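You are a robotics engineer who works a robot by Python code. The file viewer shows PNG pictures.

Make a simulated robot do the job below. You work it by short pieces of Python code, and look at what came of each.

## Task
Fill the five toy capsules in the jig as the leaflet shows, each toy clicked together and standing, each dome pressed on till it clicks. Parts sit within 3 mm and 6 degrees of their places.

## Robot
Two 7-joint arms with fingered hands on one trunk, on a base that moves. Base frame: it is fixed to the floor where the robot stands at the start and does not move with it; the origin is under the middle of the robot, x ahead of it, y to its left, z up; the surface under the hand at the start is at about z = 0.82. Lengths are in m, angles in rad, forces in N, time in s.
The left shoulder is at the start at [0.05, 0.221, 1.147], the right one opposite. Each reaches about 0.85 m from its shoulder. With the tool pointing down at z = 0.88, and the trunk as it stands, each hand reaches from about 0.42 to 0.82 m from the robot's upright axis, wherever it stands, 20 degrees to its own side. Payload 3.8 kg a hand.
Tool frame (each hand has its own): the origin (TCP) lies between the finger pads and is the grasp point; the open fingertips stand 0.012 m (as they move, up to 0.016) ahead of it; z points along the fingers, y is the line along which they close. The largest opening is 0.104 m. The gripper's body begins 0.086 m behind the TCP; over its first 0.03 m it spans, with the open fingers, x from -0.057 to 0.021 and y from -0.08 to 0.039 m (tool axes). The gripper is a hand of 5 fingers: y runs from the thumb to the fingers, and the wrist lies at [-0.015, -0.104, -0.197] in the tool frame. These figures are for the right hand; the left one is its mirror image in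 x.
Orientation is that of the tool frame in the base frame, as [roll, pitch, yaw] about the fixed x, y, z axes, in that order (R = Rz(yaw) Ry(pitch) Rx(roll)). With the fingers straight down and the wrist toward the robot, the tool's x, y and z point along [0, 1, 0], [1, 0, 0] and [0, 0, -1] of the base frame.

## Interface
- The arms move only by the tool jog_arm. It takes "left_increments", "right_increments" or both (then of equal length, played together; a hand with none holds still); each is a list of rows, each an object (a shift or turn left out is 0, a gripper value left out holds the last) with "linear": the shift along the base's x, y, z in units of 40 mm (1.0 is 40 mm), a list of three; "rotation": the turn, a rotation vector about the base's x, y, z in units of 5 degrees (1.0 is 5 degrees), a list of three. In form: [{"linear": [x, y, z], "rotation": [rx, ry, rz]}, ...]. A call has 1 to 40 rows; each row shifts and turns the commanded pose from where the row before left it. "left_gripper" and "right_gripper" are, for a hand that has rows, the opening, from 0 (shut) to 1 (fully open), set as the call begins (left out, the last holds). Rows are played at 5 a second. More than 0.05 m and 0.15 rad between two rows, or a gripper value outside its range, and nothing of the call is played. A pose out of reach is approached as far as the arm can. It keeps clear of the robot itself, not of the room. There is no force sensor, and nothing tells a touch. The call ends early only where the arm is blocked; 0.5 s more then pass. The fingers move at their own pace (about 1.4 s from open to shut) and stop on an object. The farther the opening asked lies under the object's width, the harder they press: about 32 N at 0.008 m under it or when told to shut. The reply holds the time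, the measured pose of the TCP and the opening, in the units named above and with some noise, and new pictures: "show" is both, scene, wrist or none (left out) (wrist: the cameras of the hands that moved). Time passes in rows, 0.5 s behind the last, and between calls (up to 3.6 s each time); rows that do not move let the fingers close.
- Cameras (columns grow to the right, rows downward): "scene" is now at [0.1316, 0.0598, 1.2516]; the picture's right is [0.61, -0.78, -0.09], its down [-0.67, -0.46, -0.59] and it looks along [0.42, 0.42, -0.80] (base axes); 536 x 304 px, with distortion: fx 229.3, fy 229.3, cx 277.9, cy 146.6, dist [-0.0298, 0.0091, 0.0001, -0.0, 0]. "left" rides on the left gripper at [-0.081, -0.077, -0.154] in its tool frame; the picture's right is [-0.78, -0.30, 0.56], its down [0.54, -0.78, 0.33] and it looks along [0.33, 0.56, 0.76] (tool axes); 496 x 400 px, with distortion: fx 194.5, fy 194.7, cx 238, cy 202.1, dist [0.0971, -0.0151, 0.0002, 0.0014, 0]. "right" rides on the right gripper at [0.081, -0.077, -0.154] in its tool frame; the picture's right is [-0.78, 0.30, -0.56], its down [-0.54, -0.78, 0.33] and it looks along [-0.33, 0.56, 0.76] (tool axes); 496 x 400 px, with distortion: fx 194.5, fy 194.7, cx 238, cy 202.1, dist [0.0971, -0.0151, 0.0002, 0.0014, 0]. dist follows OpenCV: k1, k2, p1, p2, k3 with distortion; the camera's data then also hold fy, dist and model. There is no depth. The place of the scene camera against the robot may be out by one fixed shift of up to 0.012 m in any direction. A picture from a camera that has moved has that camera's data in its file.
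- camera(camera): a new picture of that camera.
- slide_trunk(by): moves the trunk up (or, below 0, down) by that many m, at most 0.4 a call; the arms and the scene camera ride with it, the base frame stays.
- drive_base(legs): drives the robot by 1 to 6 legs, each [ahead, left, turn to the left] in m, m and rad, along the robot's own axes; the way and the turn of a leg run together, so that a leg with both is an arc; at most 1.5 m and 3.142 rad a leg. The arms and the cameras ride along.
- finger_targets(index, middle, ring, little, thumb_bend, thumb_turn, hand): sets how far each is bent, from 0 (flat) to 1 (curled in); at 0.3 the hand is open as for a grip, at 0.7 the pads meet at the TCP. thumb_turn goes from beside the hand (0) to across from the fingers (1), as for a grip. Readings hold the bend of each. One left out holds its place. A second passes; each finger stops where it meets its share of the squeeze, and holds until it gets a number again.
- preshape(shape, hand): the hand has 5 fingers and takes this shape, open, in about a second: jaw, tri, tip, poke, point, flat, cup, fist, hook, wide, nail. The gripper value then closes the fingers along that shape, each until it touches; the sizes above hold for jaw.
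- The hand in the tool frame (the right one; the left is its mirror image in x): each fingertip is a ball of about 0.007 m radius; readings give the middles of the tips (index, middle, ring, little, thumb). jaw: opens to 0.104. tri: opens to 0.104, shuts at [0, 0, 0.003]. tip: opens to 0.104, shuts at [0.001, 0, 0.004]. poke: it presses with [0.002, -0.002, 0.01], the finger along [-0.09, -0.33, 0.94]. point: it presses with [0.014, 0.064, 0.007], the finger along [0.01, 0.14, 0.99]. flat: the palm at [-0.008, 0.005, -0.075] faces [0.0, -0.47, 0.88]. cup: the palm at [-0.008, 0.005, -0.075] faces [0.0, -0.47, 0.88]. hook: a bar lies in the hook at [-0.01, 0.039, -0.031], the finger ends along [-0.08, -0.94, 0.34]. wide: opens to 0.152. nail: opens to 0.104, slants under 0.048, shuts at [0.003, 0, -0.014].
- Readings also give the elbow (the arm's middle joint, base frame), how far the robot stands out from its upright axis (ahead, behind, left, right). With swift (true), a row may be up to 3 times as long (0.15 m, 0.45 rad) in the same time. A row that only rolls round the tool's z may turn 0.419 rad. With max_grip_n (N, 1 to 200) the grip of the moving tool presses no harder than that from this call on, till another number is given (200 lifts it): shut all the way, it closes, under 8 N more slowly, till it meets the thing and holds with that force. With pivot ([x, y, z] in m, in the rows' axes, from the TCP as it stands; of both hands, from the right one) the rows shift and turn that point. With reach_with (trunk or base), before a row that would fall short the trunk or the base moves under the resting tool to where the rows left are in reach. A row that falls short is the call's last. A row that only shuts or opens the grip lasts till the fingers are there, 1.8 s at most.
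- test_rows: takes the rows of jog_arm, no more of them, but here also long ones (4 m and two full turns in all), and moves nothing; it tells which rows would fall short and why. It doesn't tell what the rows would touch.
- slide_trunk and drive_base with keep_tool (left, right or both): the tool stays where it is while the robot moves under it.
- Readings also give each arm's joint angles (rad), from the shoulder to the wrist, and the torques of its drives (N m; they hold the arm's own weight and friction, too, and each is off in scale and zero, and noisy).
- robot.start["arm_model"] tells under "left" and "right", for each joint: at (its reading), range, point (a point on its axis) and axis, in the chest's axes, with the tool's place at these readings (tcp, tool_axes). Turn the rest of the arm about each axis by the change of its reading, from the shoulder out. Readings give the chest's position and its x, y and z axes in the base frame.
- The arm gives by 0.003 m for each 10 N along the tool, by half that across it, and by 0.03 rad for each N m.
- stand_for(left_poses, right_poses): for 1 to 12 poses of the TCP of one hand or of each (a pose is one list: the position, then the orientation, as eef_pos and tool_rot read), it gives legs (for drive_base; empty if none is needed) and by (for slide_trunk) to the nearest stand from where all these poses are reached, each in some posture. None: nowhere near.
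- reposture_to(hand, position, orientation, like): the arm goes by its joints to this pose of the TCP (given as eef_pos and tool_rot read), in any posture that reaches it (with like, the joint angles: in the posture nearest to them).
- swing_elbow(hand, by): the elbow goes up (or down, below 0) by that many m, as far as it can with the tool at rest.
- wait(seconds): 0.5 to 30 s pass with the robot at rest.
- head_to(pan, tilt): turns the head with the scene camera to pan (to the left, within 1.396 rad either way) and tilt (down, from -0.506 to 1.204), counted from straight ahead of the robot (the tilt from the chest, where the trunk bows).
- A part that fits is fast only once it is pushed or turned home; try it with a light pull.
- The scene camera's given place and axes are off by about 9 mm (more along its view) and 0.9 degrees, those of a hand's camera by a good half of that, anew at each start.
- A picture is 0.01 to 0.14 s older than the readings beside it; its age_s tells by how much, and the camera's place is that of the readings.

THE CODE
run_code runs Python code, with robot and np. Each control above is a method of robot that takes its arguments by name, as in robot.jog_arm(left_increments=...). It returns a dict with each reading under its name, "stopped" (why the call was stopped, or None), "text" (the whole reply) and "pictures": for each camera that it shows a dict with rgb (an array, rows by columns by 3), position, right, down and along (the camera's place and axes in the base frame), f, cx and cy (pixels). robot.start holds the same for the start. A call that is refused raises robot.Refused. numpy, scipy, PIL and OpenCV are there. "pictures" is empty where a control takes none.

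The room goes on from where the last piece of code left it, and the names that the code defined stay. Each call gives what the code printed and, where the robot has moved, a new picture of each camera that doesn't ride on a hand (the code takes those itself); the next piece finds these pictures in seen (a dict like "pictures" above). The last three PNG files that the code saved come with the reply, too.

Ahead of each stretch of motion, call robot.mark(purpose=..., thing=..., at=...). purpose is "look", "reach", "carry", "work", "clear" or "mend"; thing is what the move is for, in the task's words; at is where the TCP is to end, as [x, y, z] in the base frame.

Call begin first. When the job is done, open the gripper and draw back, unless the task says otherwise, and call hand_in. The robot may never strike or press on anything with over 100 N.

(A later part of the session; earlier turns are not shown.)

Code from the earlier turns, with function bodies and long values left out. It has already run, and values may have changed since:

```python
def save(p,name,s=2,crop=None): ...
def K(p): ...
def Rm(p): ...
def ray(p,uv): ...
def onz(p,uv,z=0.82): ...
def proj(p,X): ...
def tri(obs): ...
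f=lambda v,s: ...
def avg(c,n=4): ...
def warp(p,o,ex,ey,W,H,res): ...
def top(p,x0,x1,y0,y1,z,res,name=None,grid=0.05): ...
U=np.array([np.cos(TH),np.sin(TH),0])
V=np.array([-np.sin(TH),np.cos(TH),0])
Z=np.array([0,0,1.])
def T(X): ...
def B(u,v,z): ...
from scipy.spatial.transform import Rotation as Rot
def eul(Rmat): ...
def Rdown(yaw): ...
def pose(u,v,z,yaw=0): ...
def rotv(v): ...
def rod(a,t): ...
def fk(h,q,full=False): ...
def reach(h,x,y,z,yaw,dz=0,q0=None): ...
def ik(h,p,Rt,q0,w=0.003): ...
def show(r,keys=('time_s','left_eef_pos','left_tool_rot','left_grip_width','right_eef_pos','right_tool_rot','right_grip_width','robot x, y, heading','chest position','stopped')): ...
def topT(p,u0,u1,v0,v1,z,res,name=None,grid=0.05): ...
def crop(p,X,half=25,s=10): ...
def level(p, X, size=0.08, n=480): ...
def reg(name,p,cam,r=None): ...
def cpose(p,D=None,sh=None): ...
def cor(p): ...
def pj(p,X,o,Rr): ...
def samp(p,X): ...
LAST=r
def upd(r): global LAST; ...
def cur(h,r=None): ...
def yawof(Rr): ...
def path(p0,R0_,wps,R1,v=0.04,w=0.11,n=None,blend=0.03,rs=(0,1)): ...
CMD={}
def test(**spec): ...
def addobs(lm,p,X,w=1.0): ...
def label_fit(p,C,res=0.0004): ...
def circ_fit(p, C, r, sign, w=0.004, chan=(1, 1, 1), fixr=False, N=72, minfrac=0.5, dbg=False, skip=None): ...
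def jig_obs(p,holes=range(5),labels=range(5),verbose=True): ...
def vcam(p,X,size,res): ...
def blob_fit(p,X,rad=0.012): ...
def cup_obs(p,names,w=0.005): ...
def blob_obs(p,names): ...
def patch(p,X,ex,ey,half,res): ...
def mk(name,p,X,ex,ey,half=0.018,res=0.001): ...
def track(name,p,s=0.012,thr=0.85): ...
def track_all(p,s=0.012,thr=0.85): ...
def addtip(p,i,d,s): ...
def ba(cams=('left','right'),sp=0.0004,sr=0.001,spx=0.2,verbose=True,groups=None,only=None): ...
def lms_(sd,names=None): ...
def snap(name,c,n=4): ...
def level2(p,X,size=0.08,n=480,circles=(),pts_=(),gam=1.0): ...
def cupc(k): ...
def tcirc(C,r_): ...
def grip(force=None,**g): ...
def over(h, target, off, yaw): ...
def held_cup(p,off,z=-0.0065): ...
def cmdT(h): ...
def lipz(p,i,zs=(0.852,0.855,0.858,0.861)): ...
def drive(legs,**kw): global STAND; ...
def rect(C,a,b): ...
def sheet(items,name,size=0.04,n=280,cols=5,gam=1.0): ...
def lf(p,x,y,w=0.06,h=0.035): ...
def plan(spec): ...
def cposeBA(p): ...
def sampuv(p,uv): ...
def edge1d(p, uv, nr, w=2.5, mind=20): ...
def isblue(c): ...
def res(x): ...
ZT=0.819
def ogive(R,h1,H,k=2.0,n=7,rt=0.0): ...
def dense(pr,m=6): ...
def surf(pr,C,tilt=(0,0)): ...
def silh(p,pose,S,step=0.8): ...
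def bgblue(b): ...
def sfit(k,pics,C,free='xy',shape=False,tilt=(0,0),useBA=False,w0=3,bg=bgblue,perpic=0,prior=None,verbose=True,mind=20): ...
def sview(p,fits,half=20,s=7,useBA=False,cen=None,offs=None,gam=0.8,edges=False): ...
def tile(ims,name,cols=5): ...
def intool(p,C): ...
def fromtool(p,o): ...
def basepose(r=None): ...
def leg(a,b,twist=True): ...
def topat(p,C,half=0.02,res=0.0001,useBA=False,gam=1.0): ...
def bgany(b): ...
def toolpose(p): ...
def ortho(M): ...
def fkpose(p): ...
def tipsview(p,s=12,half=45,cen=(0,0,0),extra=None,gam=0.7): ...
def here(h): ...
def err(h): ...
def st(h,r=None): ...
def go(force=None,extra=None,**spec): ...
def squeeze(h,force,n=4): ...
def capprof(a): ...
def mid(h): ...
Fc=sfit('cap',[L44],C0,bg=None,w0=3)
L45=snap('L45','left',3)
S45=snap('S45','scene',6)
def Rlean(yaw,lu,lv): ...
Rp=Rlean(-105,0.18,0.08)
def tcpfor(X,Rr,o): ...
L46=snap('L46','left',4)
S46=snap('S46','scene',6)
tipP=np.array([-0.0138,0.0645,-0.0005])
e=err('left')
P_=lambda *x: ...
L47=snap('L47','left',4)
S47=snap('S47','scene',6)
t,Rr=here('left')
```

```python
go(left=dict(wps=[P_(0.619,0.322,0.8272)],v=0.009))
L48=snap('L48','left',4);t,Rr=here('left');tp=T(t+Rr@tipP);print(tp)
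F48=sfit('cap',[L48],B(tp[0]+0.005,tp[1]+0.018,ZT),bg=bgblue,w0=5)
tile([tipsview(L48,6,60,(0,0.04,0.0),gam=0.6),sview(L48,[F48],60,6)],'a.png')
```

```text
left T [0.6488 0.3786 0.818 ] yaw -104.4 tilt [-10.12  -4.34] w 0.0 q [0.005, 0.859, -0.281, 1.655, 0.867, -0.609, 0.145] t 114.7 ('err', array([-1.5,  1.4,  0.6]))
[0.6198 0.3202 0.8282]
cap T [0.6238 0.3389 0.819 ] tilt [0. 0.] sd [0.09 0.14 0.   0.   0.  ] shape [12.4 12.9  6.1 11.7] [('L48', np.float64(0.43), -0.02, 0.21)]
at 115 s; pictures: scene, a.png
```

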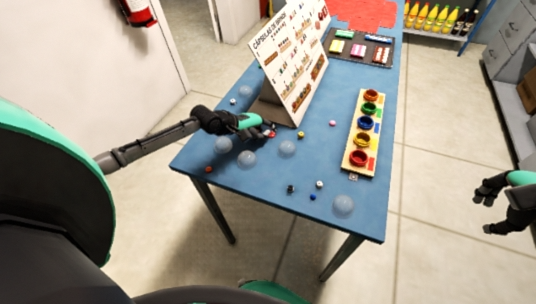

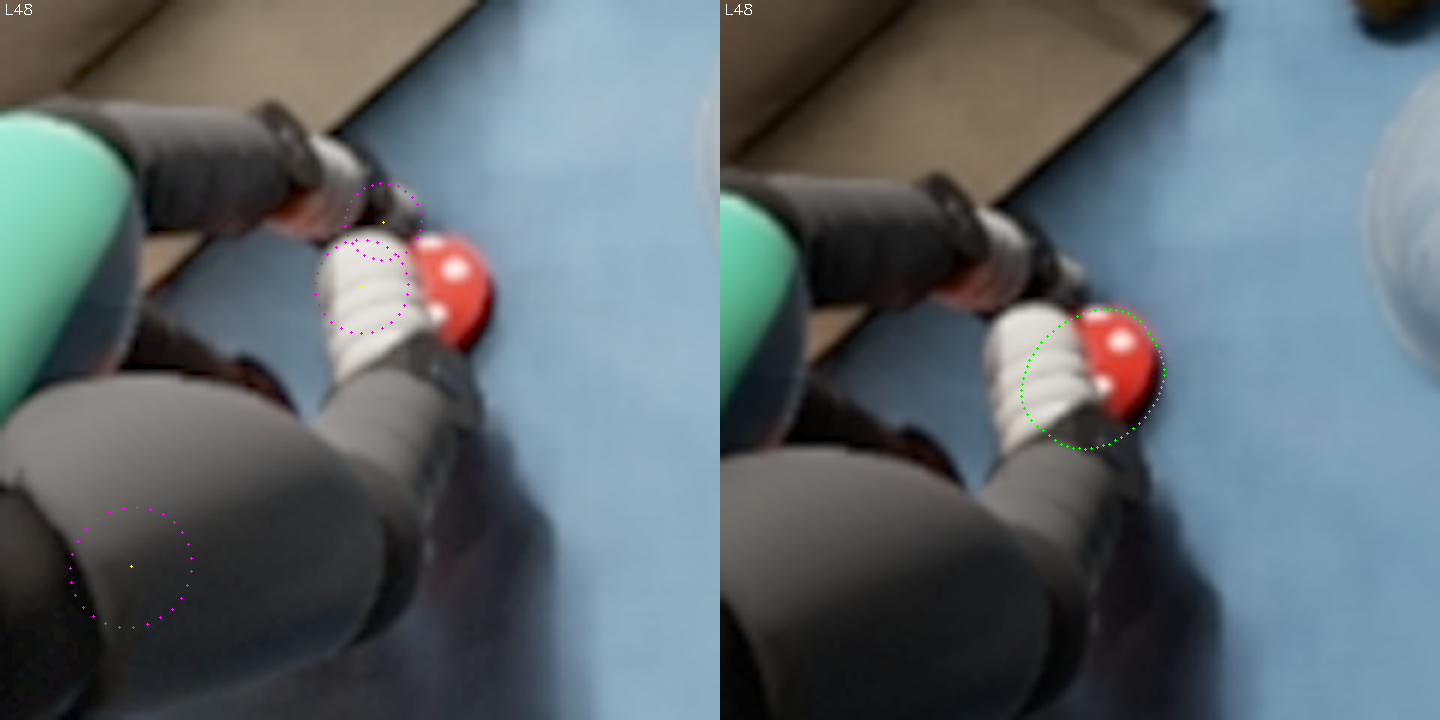

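```python
go(left=dict(wps=[P_(0.6235,0.340,0.8272)],v=0.009))
c=cmdT('left')
go(left=dict(wps=[c+[0,-0.003,0.02],(0.645,0.395,0.885)],yaw=-120,rs=(0.3,1),v=0.025))
upd(robot.preshape(shape='tri',hand='left'))
L49=snap('L49','left',4);F49=sfit('cap',[L49],B(0.628,0.357,ZT),bg=bgany,w0=5)
e=err('left');b=T(F49['C'])-e
go(left=dict(wps=[(b[0],b[1],0.862),(b[0],b[1],0.842)],grip=0.36,v=0.012,delay=2))
L50=snap('L50','left',6);F50=sfit('cap',[L50],F49['C'],bg=bgany,w0=4);print(intool(L50,F50['C']),LAST['left_fingertips'],LAST['left_joint torques'])
tile([sview(L49,[F49],36,7),sview(L50,[F50],36,7),tipsview(L50,7,36)],'a.png')
```

```text
left T [0.6535 0.3987 0.8175] yaw -104.4 tilt [-10.06  -4.33] w 0.0 q [-0.079, 0.892, -0.243, 1.714, 0.857, -0.586, 0.176] t 115.8 ('err', array([-1.2,  3.5,  0.1]))
left T [0.6421 0.3983 0.8857] yaw -120.0 tilt [-0.14 -0.05] w 0.0 q [0.101, 1.033, -0.319, 1.843, 0.986, -0.86, 0.007] t 117.7 ('err', array([-2.9,  3.3,  0.7]))
cap T [0.6277 0.3585 0.819 ] tilt [0. 0.] sd [0.09 0.12 0.   0.   0.  ] shape [12.4 12.9  6.1 11.7] [('L49', np.float64(0.97), 0.01, 0.54)]
left T [0.629  0.3584 0.8429] yaw -119.9 tilt [-0.09  0.04] w 0.0371 q [0.274, 0.852, -0.44, 1.597, 0.939, -0.846, -0.112] t 122.0 ('err', array([-1.4,  3.1,  0.9]))
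cap T [0.6287 0.3596 0.819 ] tilt [0. 0.] sd [0.08 0.1  0.   0.   0.  ] shape [12.4 12.9  6.1 11.7] [('L50', np.float64(0.69), -0.09, 0.38)]
[-0.0008 -0.0009  0.0239] [[-0.0081, 0.0262, 0.0041], [0.009, 0.027, 0.0043], [0.0243, -0.0079, -0.0551], [0.0371, -0.0082, -0.0623], [0.0009, -0.027, 0.003]] [9.51, 6.89, 7.03, 3.45, -0.01, 0.67, -0.04]
at 122 s; pictures: scene, a.png
```

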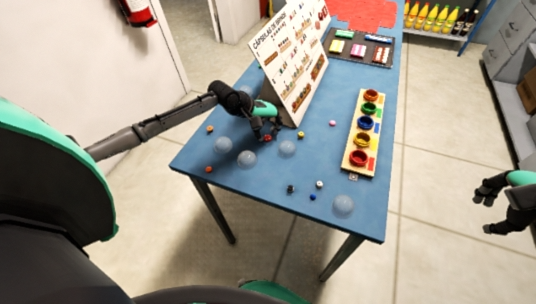

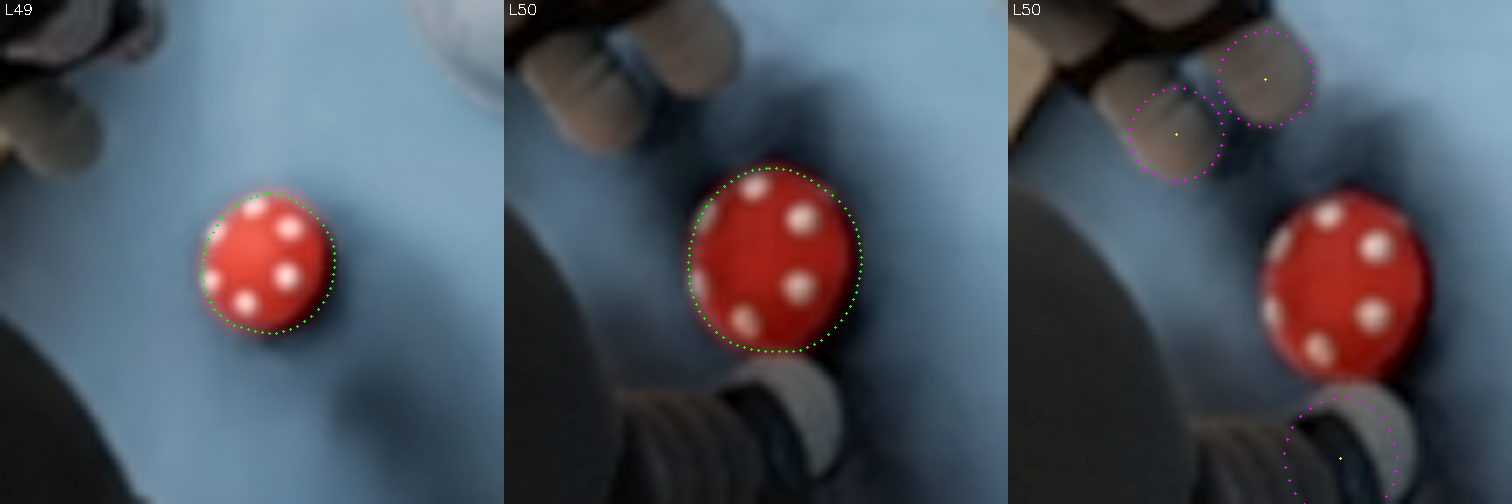

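```python
t,Rr=here('left');d=T(Rr@np.array([-0.001,-0.0025,0]));e=err('left');c=cmdT('left')+d
go(left=dict(wps=[(c[0],c[1],0.8325-e[2])],v=0.006));print(LAST['left_joint torques'])
grip(left=0.255);print(LAST['left_joint torques'])
L51=snap('L51','left',6);F51=sfit('cap',[L51],F50['C'],bg=bgany,w0=4);print(intool(L51,F51['C']))
go(left=dict(wps=[(c[0],c[1],0.8275-e[2])],v=0.003));print(LAST['left_joint torques'],LAST['left_fingertips'])
L52=snap('L52','left',6);F52=sfit('cap',[L52],F51['C'],bg=bgany,w0=4);print(intool(L52,F52['C']))
tile([tipsview(L51,8,36),tipsview(L52,8,36)],'a.png')
```

```text
left T [0.6284 0.36   0.8333] yaw -120.0 tilt [-0.17 -0.07] w 0.0371 q [0.262, 0.843, -0.445, 1.585, 0.932, -0.826, -0.119] t 122.9 ('err', array([-2.3,  2.1,  1.7]))
[8.45, 6.77, 6.11, 3.07, 0.01, 0.38, 0.07]
left T [0.6282 0.3603 0.8331] yaw -120.1 tilt [-0.15 -0.06] w 0.0278 q [0.262, 0.843, -0.445, 1.585, 0.932, -0.826, -0.119] t 124.0 ('err', array([-2.5,  2.3,  1.5]))
   tips [[-0.0089, 0.0213, 0.0042], [0.0091, 0.0197, 0.0031], [-0.0007, -0.0201, 0.002]]
[8.59, 7.12, 6.64, 2.98, 0.04, 0.44, -0.01]
cap T [0.6284 0.356  0.819 ] tilt [0. 0.] sd [0.1  0.14 0.   0.   0.  ] shape [12.4 12.9  6.1 11.7] [('L51', np.float64(0.45), 0.05, 0.65)]
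[0.0023 0.0035 0.0141]
left T [0.6286 0.3593 0.8329] yaw -119.9 tilt [-0.16  0.01] w 0.0269 q [0.267, 0.84, -0.447, 1.578, 0.934, -0.826, -0.122] t 124.8 ('err', array([-2.2,  1.4,  6.3]))
[5.48, 5.9, 3.55, 0.59, -0.28, -0.12, -0.19] [[-0.0089, 0.0213, 0.0042], [0.0091, 0.0197, 0.0031], [0.0243, -0.0079, -0.0551], [0.0375, -0.0082, -0.0616], [-0.0003, -0.0214, 0.0027]]
cap T [0.6281 0.3563 0.819 ] tilt [0. 0.] sd [0.09 0.13 0.   0.   0.  ] shape [12.4 12.9  6.1 11.7] [('L52', np.float64(0.46), -0.09, 0.5)]
[0.0011 0.0029 0.0139]
at 125 s; pictures: scene, a.png
```

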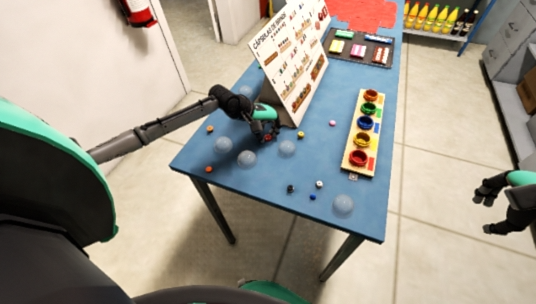

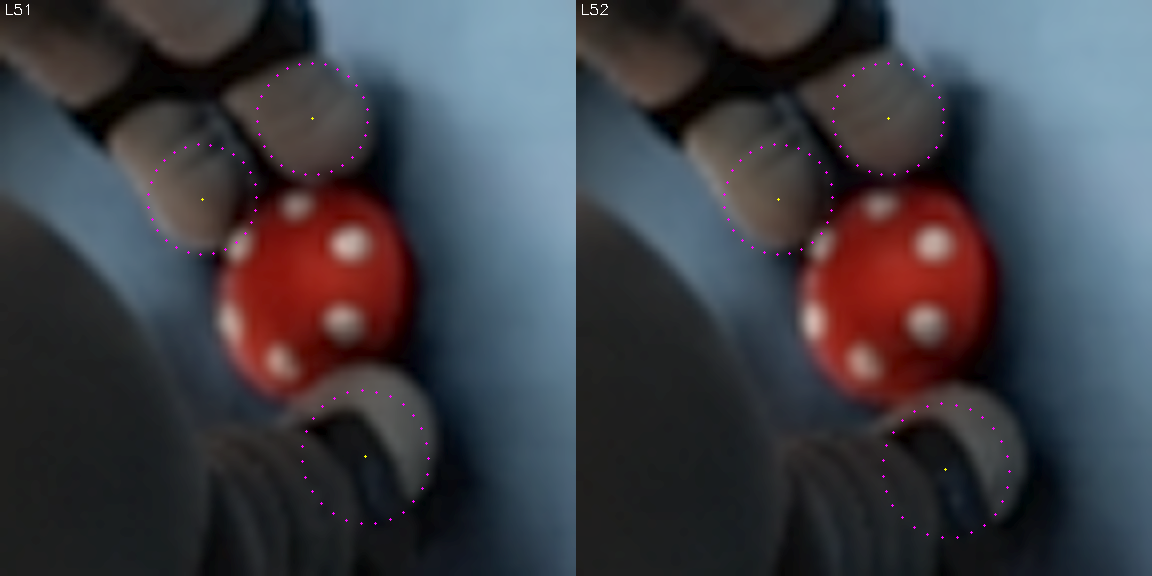

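```python
def multi(h,segs,grip=None,force=None,v=0.025):
    # segs: (waypoints, yaw or R); one flowing call
    p0,R0_=CMD[h];rows=[]
    for wps,yw,*n in segs:
        R1=R0_ if yw is None else (Rdown(np.radians(yw)) if np.isscalar(yw) else yw);W_=[B(*w_) for w_ in wps]
        L=np.sum(np.linalg.norm(np.diff(np.array([p0]+W_),axis=0),axis=1));rv=Rot.from_matrix(R1@R0_.T).as_rotvec();k=n[0] if n else int(max(1,np.ceil(max(L/v,np.linalg.norm(rv)/0.13))))
        P2=np.array([p0]+W_);s=np.r_[0,np.cumsum(np.linalg.norm(np.diff(P2,axis=0),axis=1))]+np.arange(len(P2))*1e-9
        Q=np.stack([np.interp(np.linspace(0,s[-1],k+1),s,P2[:,i]) for i in range(3)],1)
        rows+=[{'linear':[float(x) for x in (Q[i+1]-Q[i])/0.04],'rotation':[float(x) for x in rv/k/np.radians(5)]} for i in range(k)];p0,R0_=W_[-1],R1
    kw={h+'_increments':rows};t=robot.test_rows(**kw)['text']
    if 'every row is in reach' not in t: raise RuntimeError(t)
    if grip is not None: kw[h+'_gripper']=float(grip)
    if force: kw['max_grip_n']=force
    r=upd(robot.jog_arm(**kw));CMD[h]=(p0,R0_)
    if r.get('stopped'): CMD.pop(h)
    st(h);return r
robot.mark(purpose='mend',thing='mushroom cap',at=list(B(0.575,0.543,0.833)))
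e=np.array([-0.002,0.002,0.0012]);zc=0.8342-e[2];c=cmdT('left');E=lambda u,v:(u-e[0],v-e[1],zc)
multi('left',[([(c[0],c[1],zc)],None,1),([(c[0],c[1],zc)],None,2),([E(0.638,0.378)],-55),([E(0.6045,0.423)],-51)],grip=0.226,force=3,v=0.012)
L53=snap('L53','left',4);F53=sfit('cap',[L53],B(0.6045,0.423,ZT),bg=bgany,w0=4);print(intool(L53,F53['C']),LAST['left_fingertips'],LAST['left_joint torques'])
tile([tipsview(L53,4,90),sview(L53,[F53],30,12)],'a.png')
```

```text
left T [0.6052 0.423  0.8337] yaw -51.0 tilt [ 0.11 -0.31] w 0.0251 q [0.065, 0.436, -0.358, 1.876, -0.194, -1.513, 1.23] t 128.7 ('err', array([-1.3,  2. ,  0.7]))
cap T [0.6075 0.4203 0.819 ] tilt [0. 0.] sd [0.09 0.1  0.   0.   0.  ] shape [12.4 12.9  6.1 11.7] [('L53', np.float64(0.43), 0.05, 0.12)]
[0.0001 0.0034 0.0147] [[-0.0094, 0.0194, 0.0044], [0.0088, 0.0191, 0.0026], [0.0243, -0.0079, -0.0551], [0.0358, -0.008, -0.0624], [-0.0007, -0.02, 0.0025]] [7.33, 2.73, 3.8, 4.35, -0.65, 0.1, -0.07]
at 129 s; pictures: scene, a.png
```

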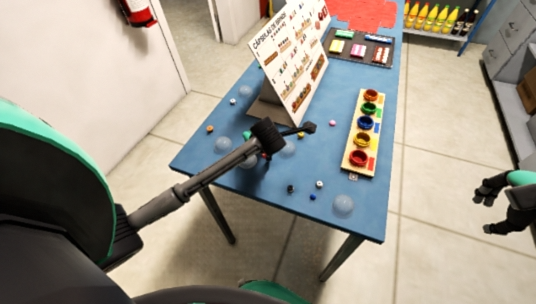

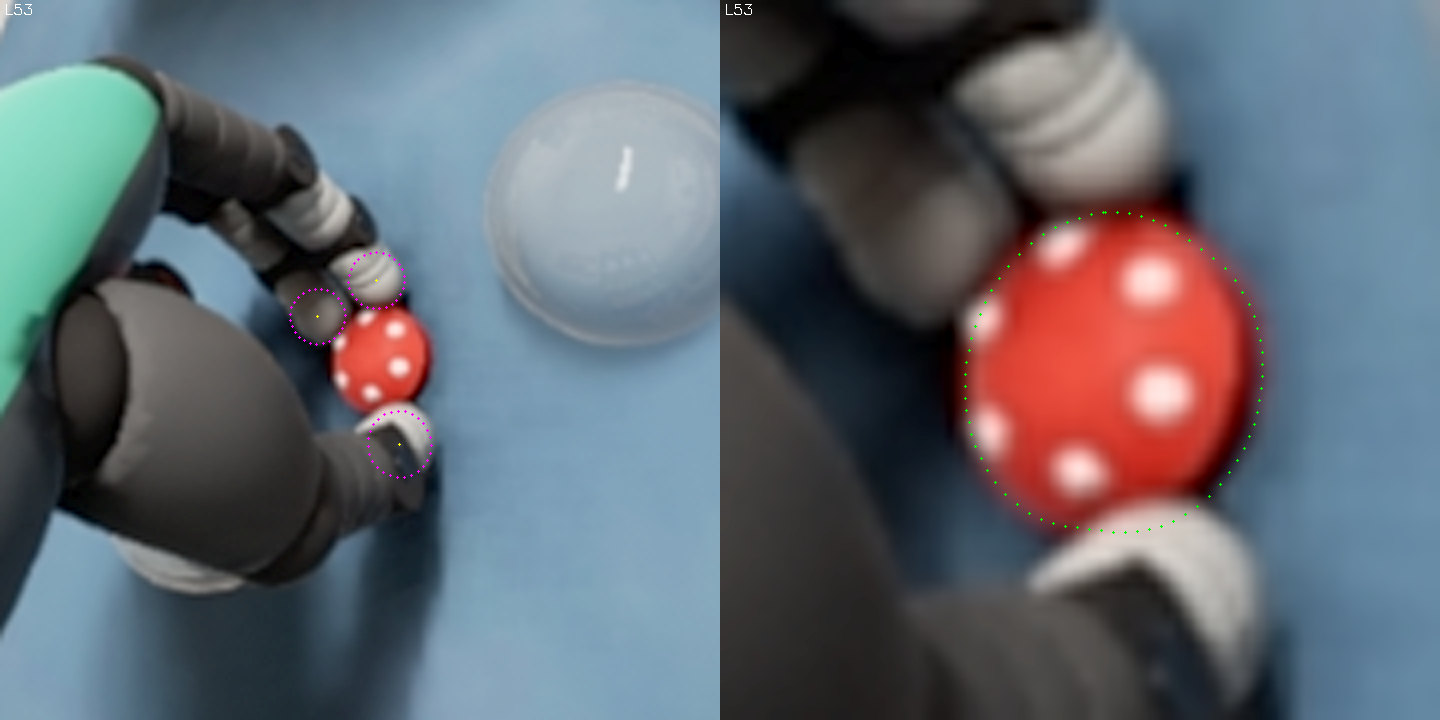

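```python
zc+=0.0003
multi('left',[([E(0.578,0.458)],-55),([E(0.575,0.536)],-90)],v=0.015)
L54=snap('L54','left',6);F54=sfit('cap',[L54],B(0.575,0.533,ZT),bg=bgany,w0=4);print(intool(L54,F54['C']),LAST['left_fingertips'],LAST['left_joint torques'])
tile([tipsview(L54,5,70),topat(L54,B(0.575,0.54,0.8205),0.07,0.0002,gam=0.7)],'a.png')
```

```text
left T [0.5753 0.5362 0.8344] yaw -90.2 tilt [ 0.04 -0.12] w 0.0251 q [-0.342, 0.829, -0.368, 2.267, 0.002, -1.119, 0.988] t 131.1 ('err', array([-1.7,  2.2,  1.1]))
cap T [0.5757 0.5337 0.819 ] tilt [0. 0.] sd [0.09 0.13 0.   0.   0.  ] shape [12.4 12.9  6.1 11.7] [('L54', np.float64(0.32), -0.02, 0.18)]
[0.0005 0.0025 0.0154] [[-0.0094, 0.0194, 0.0044], [0.0088, 0.0191, 0.0026], [0.0243, -0.0079, -0.0551], [0.0358, -0.008, -0.0624], [-0.0007, -0.02, 0.0025]] [2.56, 5.47, 4.82, 4.48, -0.49, 0.34, 0.08]
at 131 s; pictures: scene, a.png
```

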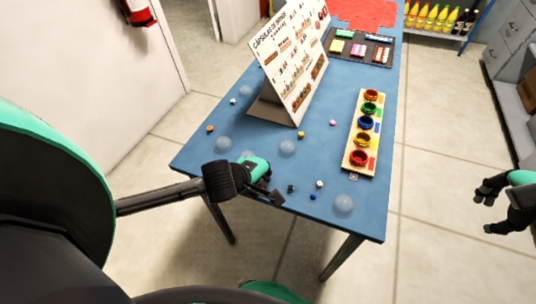

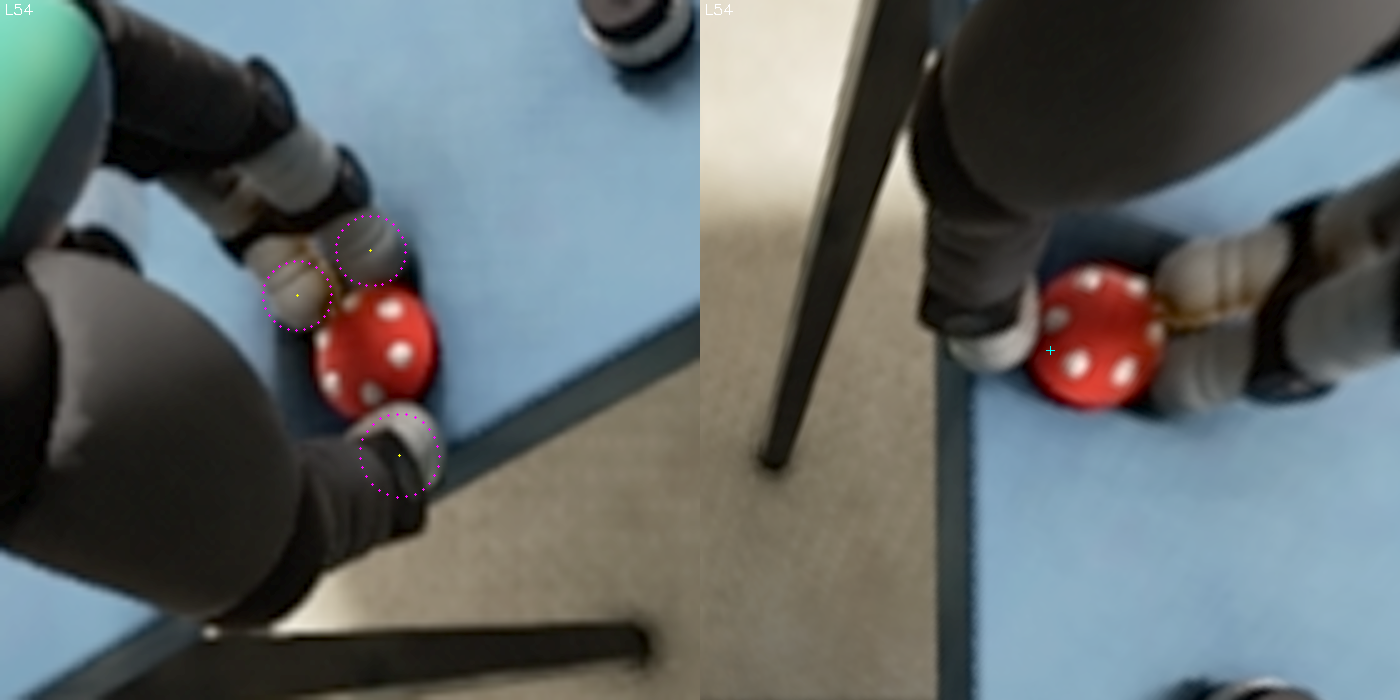

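```python
Rc=Rlean(-90,0,0.09);c=cmdT('left');e=err('left')
multi('left',[([c+[0,0.0095,0]],None,2),([(c[0],c[1]+0.0098,0.8315-e[2])],Rc,3),([(c[0],c[1]+0.0098,0.8275-e[2])],None,2)])
L55=snap('L55','left',6);F55=sfit('cap',[L55],B(0.575,0.543,ZT),bg=None,w0=4);print(intool(L55,F55['C']),LAST['left_fingertips'],LAST['left_joint torques'])
tile([tipsview(L55,8,44),topat(L55,B(0.575,0.545,0.8205),0.0352,0.0001,gam=0.7)[:704,:704]],'a.png')
```

```text
left T [0.5741 0.5451 0.8309] yaw -90.0 tilt [-0.22 -5.6 ] w 0.025 q [-0.454, 0.819, -0.356, 2.286, -0.18, -1.025, 1.073] t 133.0 ('err', array([-2.9,  1.3,  4.5]))
cap T [0.5745 0.5422 0.819 ] tilt [0. 0.] sd [0.07 0.09 0.   0.   0.  ] shape [12.4 12.9  6.1 11.7] [('L55', np.float64(0.93), -0.16, 0.58)]
[0.0005 0.0017 0.0121] [[-0.0087, 0.0175, 0.0046], [0.0087, 0.0189, 0.0043], [0.0243, -0.0079, -0.0551], [0.0358, -0.008, -0.0624], [-0.0007, -0.02, 0.0025]] [0.34, 3.8, 1.99, 2.59, -0.12, -0.37, -0.09]
at 133 s; pictures: scene, a.png
```

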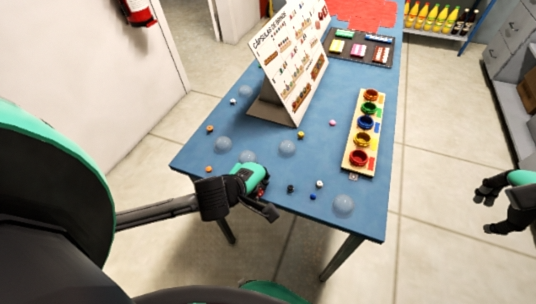

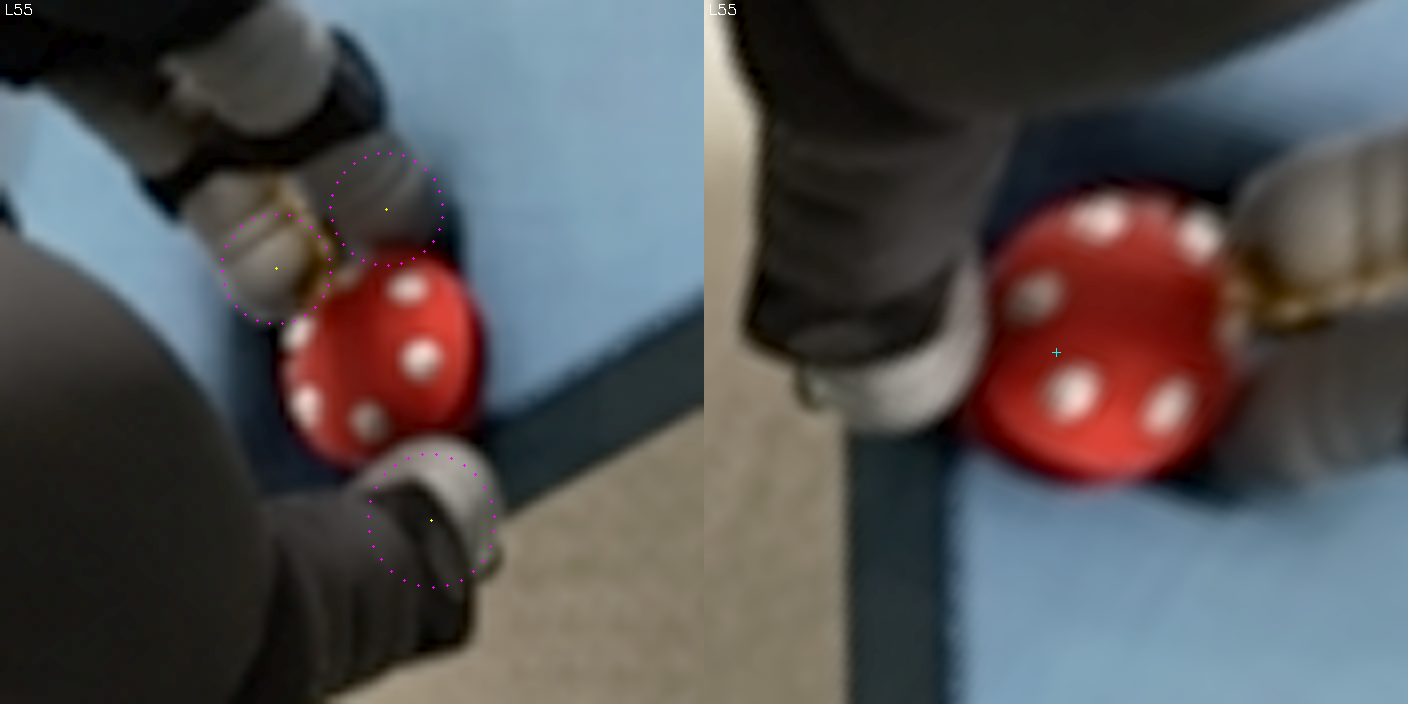

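```python
squeeze('left',4,5)
L56=snap('L56','left',6)
c=cmdT('left')
go(left=dict(wps=[c+[0,0,0.008],c+[0,-0.012,0.012]],v=0.005));print(LAST['left_fingertips'])
L57=snap('L57','left',6)
tile([tipsview(L56,9,34),tipsview(L57,9,34)],'a.png')
```

```text
left T [0.5739 0.5444 0.832 ] yaw -90.1 tilt [-0.23 -5.72] w 0.0166 q [-0.452, 0.817, -0.354, 2.286, -0.18, -1.023, 1.073] t 134.5 ('err', array([-3.1,  0.6,  5.6]))
   tips [[-0.0088, 0.0144, 0.0048], [0.0091, 0.0147, 0.0037], [0.0006, -0.018, 0.0027]] [0.63, 0.64, 0.99, 1.0, 0.62, 1.0]
left T [0.5746 0.5344 0.8395] yaw -90.0 tilt [-0.14 -5.05] w 0.0174 q [-0.405, 0.82, -0.349, 2.286, -0.12, -1.056, 1.038] t 136.2 ('err', array([-2.4,  2.6,  1.1]))
[[-0.0097, 0.0148, 0.0039], [0.0091, 0.0147, 0.0037], [0.0252, -0.0063, -0.0619], [0.0356, -0.0065, -0.0683], [0.0006, -0.018, 0.0027]]
at 136 s; pictures: scene, a.png
```

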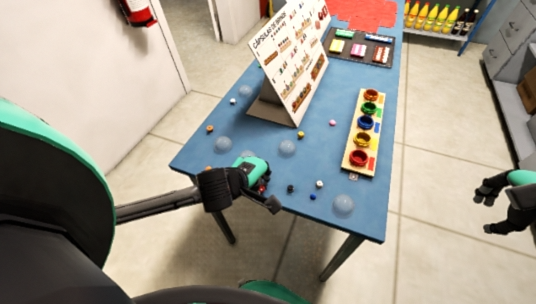

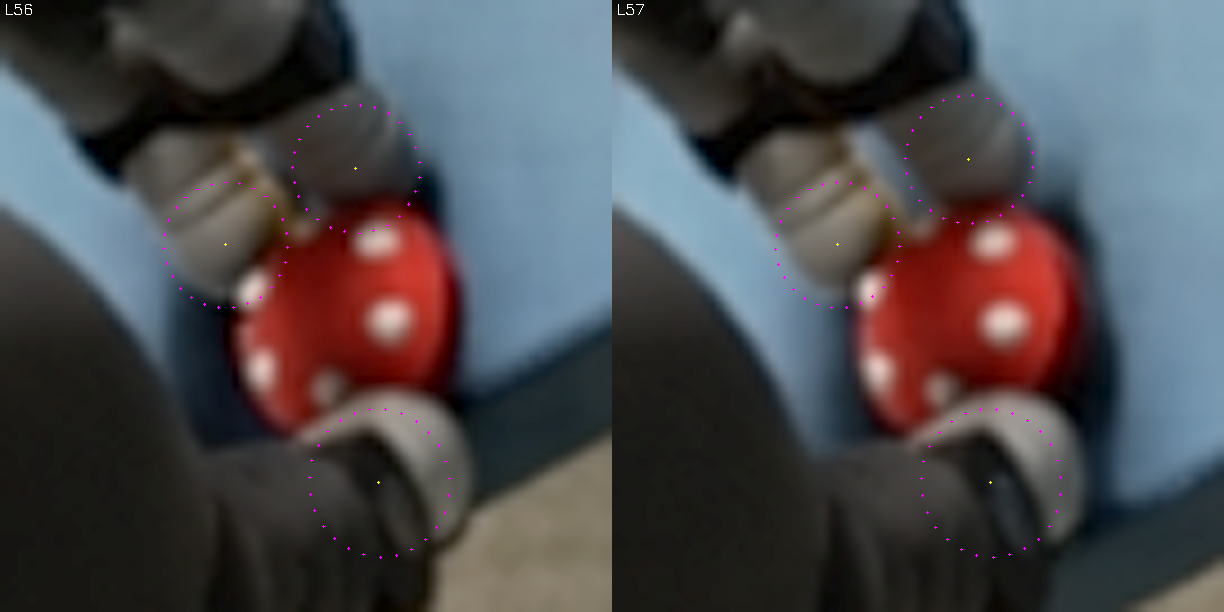

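```python
def rz(d): return rotv(np.radians(d)*Z)
R105=rz(-15)@Rc;e=np.array([-0.002,0.002,0.001]);oc=np.array([0.0003,0.0,0.0105])
tgt=tcpfor((0.4315,0.4622,0.857),R105,oc)-e;c=cmdT('left')
robot.mark(purpose='carry',thing='mushroom cap onto its stem',at=list(B(tgt[0],tgt[1],0.848)))
go(left=dict(wps=[(0.565,0.47,0.847),(0.52,0.46,0.868),tgt],R=R105,v=0.022,rs=(0.2,1)));print(LAST['left_fingertips'])
L58=snap('L58','left',10)
tile([tipsview(L57,9,40,(0,0,0.012)),tipsview(L58,9,40,(0,0,0.012),gam=0.6)],'a.png')
```

```text
left T [0.4327 0.4625 0.8657] yaw -105.0 tilt [-1.47 -5.11] w 0.0002 q [0.124, 0.517, -0.665, 2.056, -0.002, -1.192, 0.719] t 139.1 ('err', array([-0.7,  1.3, -0.8]))
[[-0.0089, 0.0054, 0.0037], [0.0088, 0.0066, 0.0037], [0.0253, -0.0065, -0.0559], [0.0361, -0.0084, -0.0618], [-0.0001, -0.0093, 0.0029]]
at 139 s; pictures: scene, a.png
```

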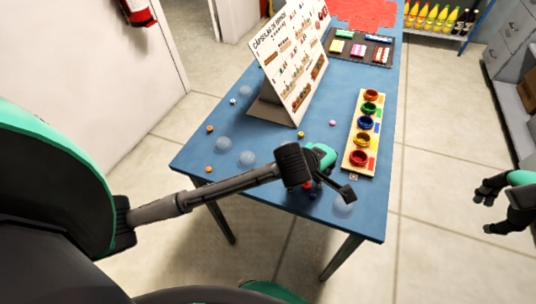

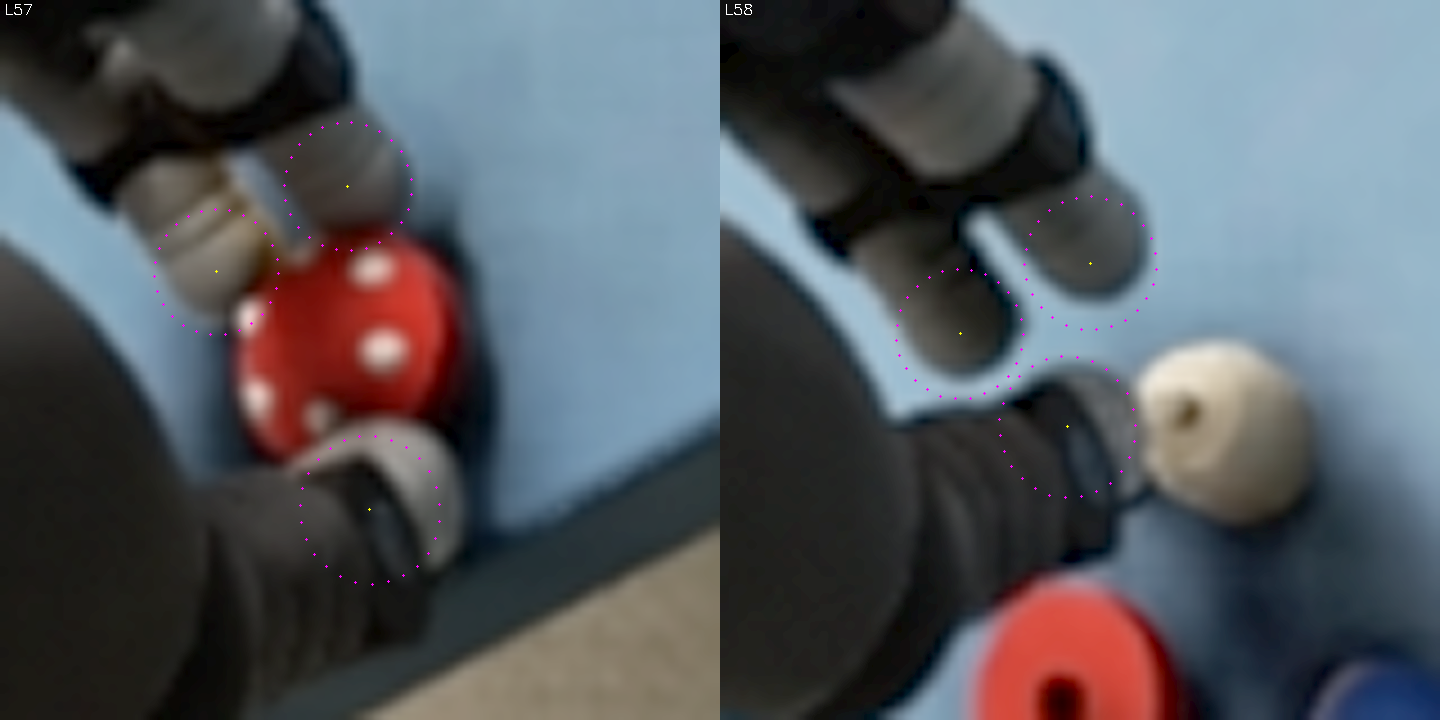

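```python
save(L58,'a.png',5,(170,180,400,380))
ZT=0.8205
C0=onz(L58,pj(L58,toolpose(L58)[0]+toolpose(L58)[1]@np.array([0,0,0.012]),*cpose(L58))[0].round()+np.array([(1062-720)/9-40,700/9-40]),0.8325);print(T(C0))
topat(L58,B(0.46,0.485,0.832),0.07,0.00015,gam=0.7);tile([topat(L58,B(0.46,0.485,0.832),0.07,0.00015,gam=0.7)],'b.png')
```

```text
[0.4635 0.478  0.8325]
at 139 s; pictures: a.png, b.png
```

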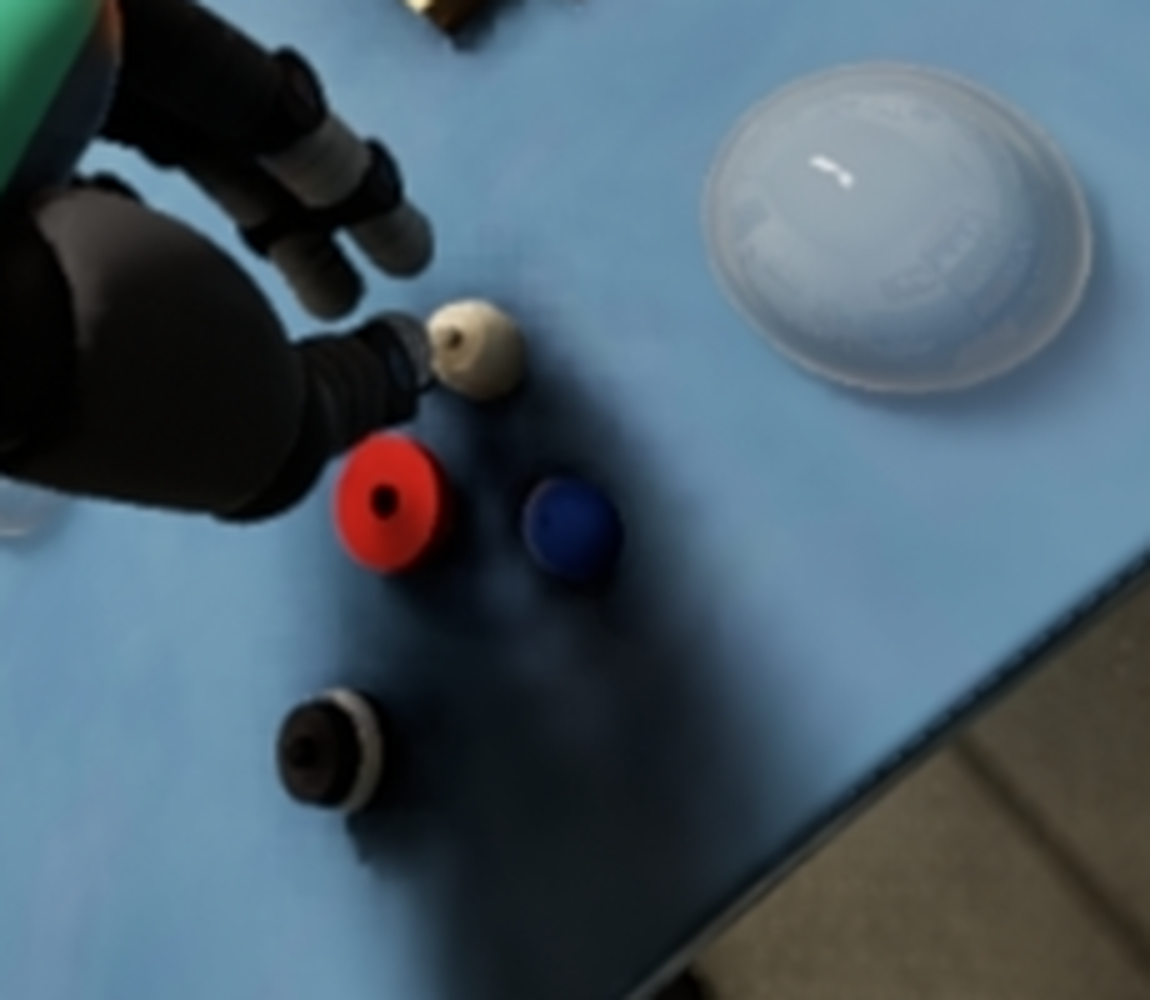

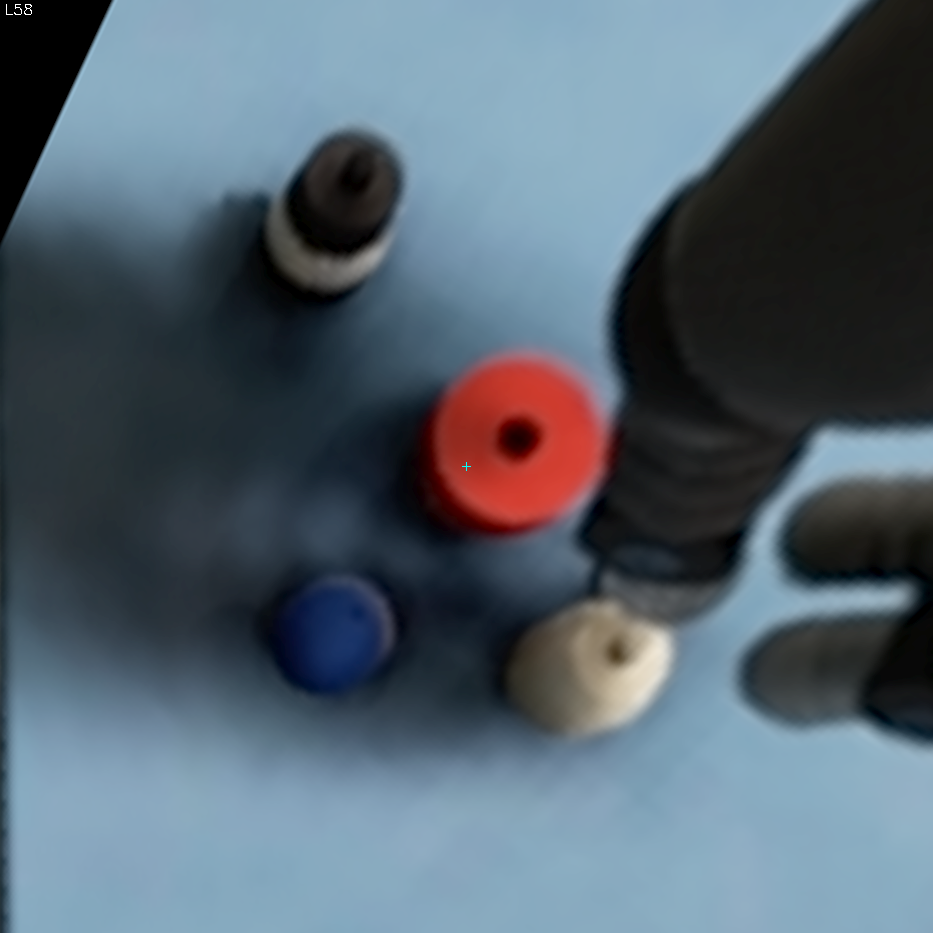

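```python
import inspect
pl=snap('pl','left',4)
ps=snap('ps','scene',4)
save(pl,'a.png',2)
save(ps,'b.png',2)
print(here('left'), err('left'))
import dis
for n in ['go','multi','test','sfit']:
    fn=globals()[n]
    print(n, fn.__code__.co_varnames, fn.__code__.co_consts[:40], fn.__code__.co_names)
```

```text
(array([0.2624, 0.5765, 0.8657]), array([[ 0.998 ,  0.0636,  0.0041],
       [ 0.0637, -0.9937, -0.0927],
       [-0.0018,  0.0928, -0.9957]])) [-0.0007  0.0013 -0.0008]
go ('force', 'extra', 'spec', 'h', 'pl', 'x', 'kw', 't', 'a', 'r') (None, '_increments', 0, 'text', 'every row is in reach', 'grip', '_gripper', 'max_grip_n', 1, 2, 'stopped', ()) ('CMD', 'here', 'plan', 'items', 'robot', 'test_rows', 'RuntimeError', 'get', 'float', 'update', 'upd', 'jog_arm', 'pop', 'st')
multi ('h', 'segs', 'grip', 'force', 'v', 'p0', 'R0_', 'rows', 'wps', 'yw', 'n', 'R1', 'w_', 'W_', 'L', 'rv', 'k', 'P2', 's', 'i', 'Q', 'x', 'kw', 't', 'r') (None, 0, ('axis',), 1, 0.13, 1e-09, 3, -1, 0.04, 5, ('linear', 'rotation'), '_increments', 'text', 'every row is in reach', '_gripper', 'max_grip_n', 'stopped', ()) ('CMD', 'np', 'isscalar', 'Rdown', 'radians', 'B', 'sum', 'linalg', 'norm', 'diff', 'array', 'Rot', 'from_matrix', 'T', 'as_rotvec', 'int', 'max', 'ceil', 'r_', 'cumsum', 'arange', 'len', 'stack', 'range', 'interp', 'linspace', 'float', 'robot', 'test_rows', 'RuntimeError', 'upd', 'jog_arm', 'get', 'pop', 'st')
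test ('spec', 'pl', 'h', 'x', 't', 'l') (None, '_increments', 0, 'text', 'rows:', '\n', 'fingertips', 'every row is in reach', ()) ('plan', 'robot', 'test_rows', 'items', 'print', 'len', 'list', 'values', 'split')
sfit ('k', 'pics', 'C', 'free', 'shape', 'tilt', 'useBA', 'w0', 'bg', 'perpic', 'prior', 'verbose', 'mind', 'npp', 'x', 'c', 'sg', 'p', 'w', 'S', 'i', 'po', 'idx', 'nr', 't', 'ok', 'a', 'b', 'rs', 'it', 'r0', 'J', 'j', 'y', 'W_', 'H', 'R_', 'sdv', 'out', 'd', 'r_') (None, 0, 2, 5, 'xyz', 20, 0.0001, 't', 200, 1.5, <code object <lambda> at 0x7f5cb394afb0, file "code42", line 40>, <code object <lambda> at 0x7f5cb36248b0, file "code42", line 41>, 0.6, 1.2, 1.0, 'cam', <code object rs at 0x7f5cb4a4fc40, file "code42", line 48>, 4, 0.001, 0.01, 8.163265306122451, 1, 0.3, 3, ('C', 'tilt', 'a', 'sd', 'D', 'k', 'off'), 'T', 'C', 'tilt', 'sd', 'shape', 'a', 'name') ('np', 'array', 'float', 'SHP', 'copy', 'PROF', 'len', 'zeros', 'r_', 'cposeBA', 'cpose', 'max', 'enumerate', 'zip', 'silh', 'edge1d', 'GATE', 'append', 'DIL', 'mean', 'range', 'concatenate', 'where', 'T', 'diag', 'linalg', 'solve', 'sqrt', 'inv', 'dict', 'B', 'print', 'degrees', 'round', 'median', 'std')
at 139 s; pictures: a.png, b.png
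```

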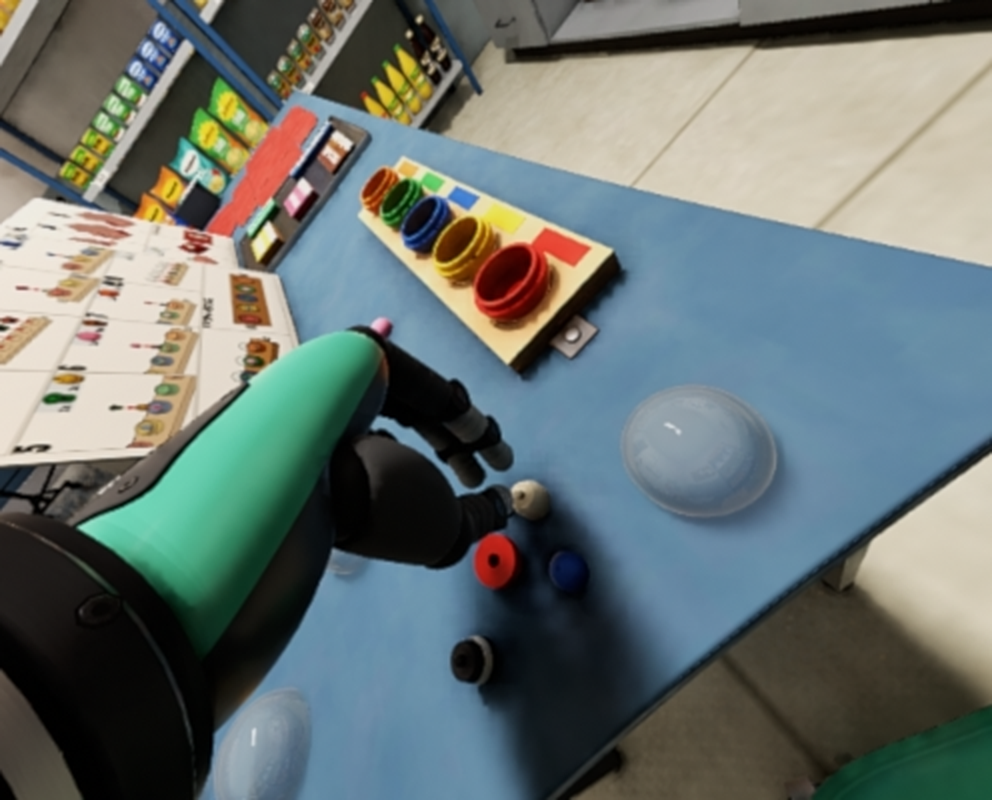

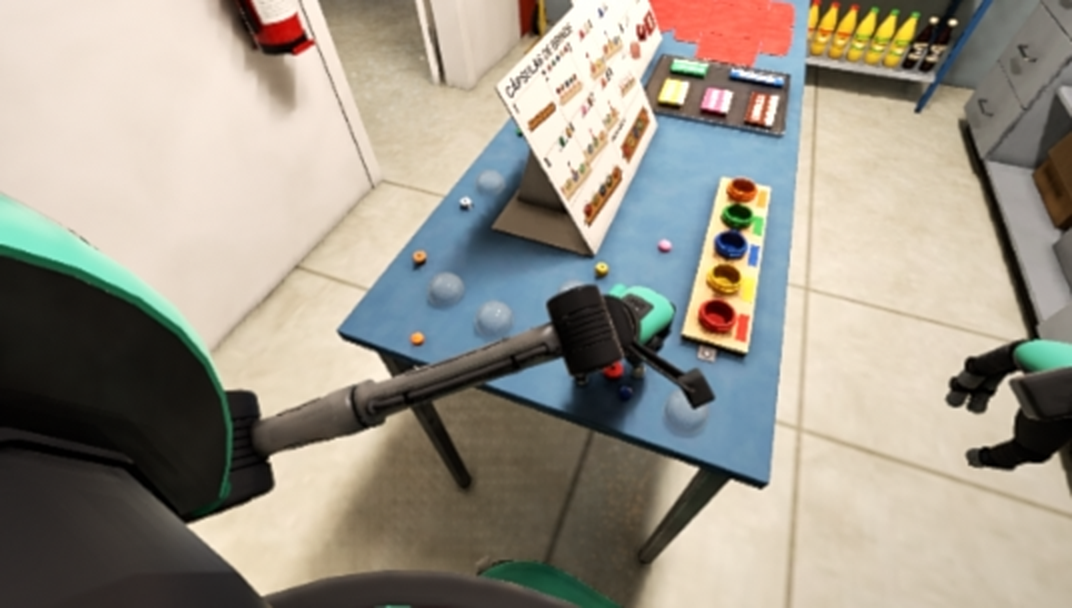

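```python
from scipy.spatial.transform import Rotation as Rot
def chest():
    return np.array(LAST['chest position']), np.array(LAST['chest axes']).T
def qnow(h): return np.array(LAST[h+'_joint angles'])
c,Rc=chest()
for h in ['left','right']:
    p,Rt=fk(h,qnow(h))[:2]
    print(c+Rc@p, LAST[h+'_eef_pos'])
print(robot.start['arm_model']['right']['range'])
p,Rt=fk('left',qnow('left'))[:2]
print(ik('left',p,Rt,qnow('left')))
print(fk('left',qnow('left'),True))
```

```text
[0.2623 0.5772 0.8668] [0.2617, 0.5756, 0.8656]
[-0.0342  0.5285  0.9932] [-0.0348, 0.5274, 0.9911]
[[-1.15192, 2.96706], [-0.40143, 2.56563], [-2.56563, 2.56563], [0.03491, 2.51327], [-2.86234, 2.86234], [-2.00713, 2.00713], [-3.00197, 3.00197]]
(array([ 0.2957,  0.666 , -0.8636,  2.0559,  0.0582, -1.1868,  0.9196]), np.float64(1.4307699127847525e-05), np.float64(0.4373642404613718))
(array([ 0.4562,  0.0934, -0.3931]), array([[ 0.1278,  0.9836,  0.1271],
       [ 0.9918, -0.1274, -0.0111],
       [ 0.0053,  0.1275, -0.9918]]), array([[ 0.0397,  0.1519,  0.0002],
       [ 0.0397,  0.2209,  0.0003],
       [ 0.0491,  0.2643, -0.0753],
       [ 0.0952,  0.3494, -0.2577],
       [ 0.1801,  0.281 , -0.26  ],
       [ 0.3304,  0.1238, -0.2107],
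       [ 0.3685,  0.119 , -0.2501]]), array([[ 0.    , -1.    , -0.0001],
       [ 0.9923, -0.    ,  0.124 ],
       [-0.1077, -0.4944,  0.8625],
       [-0.5641, -0.684 , -0.4625],
       [-0.674 ,  0.705 , -0.2207],
       [-0.5632, -0.6836, -0.4642],
       [-0.6935,  0.0855,  0.7154]]))
at 139 s; pictures: none, as the robot has not moved
```

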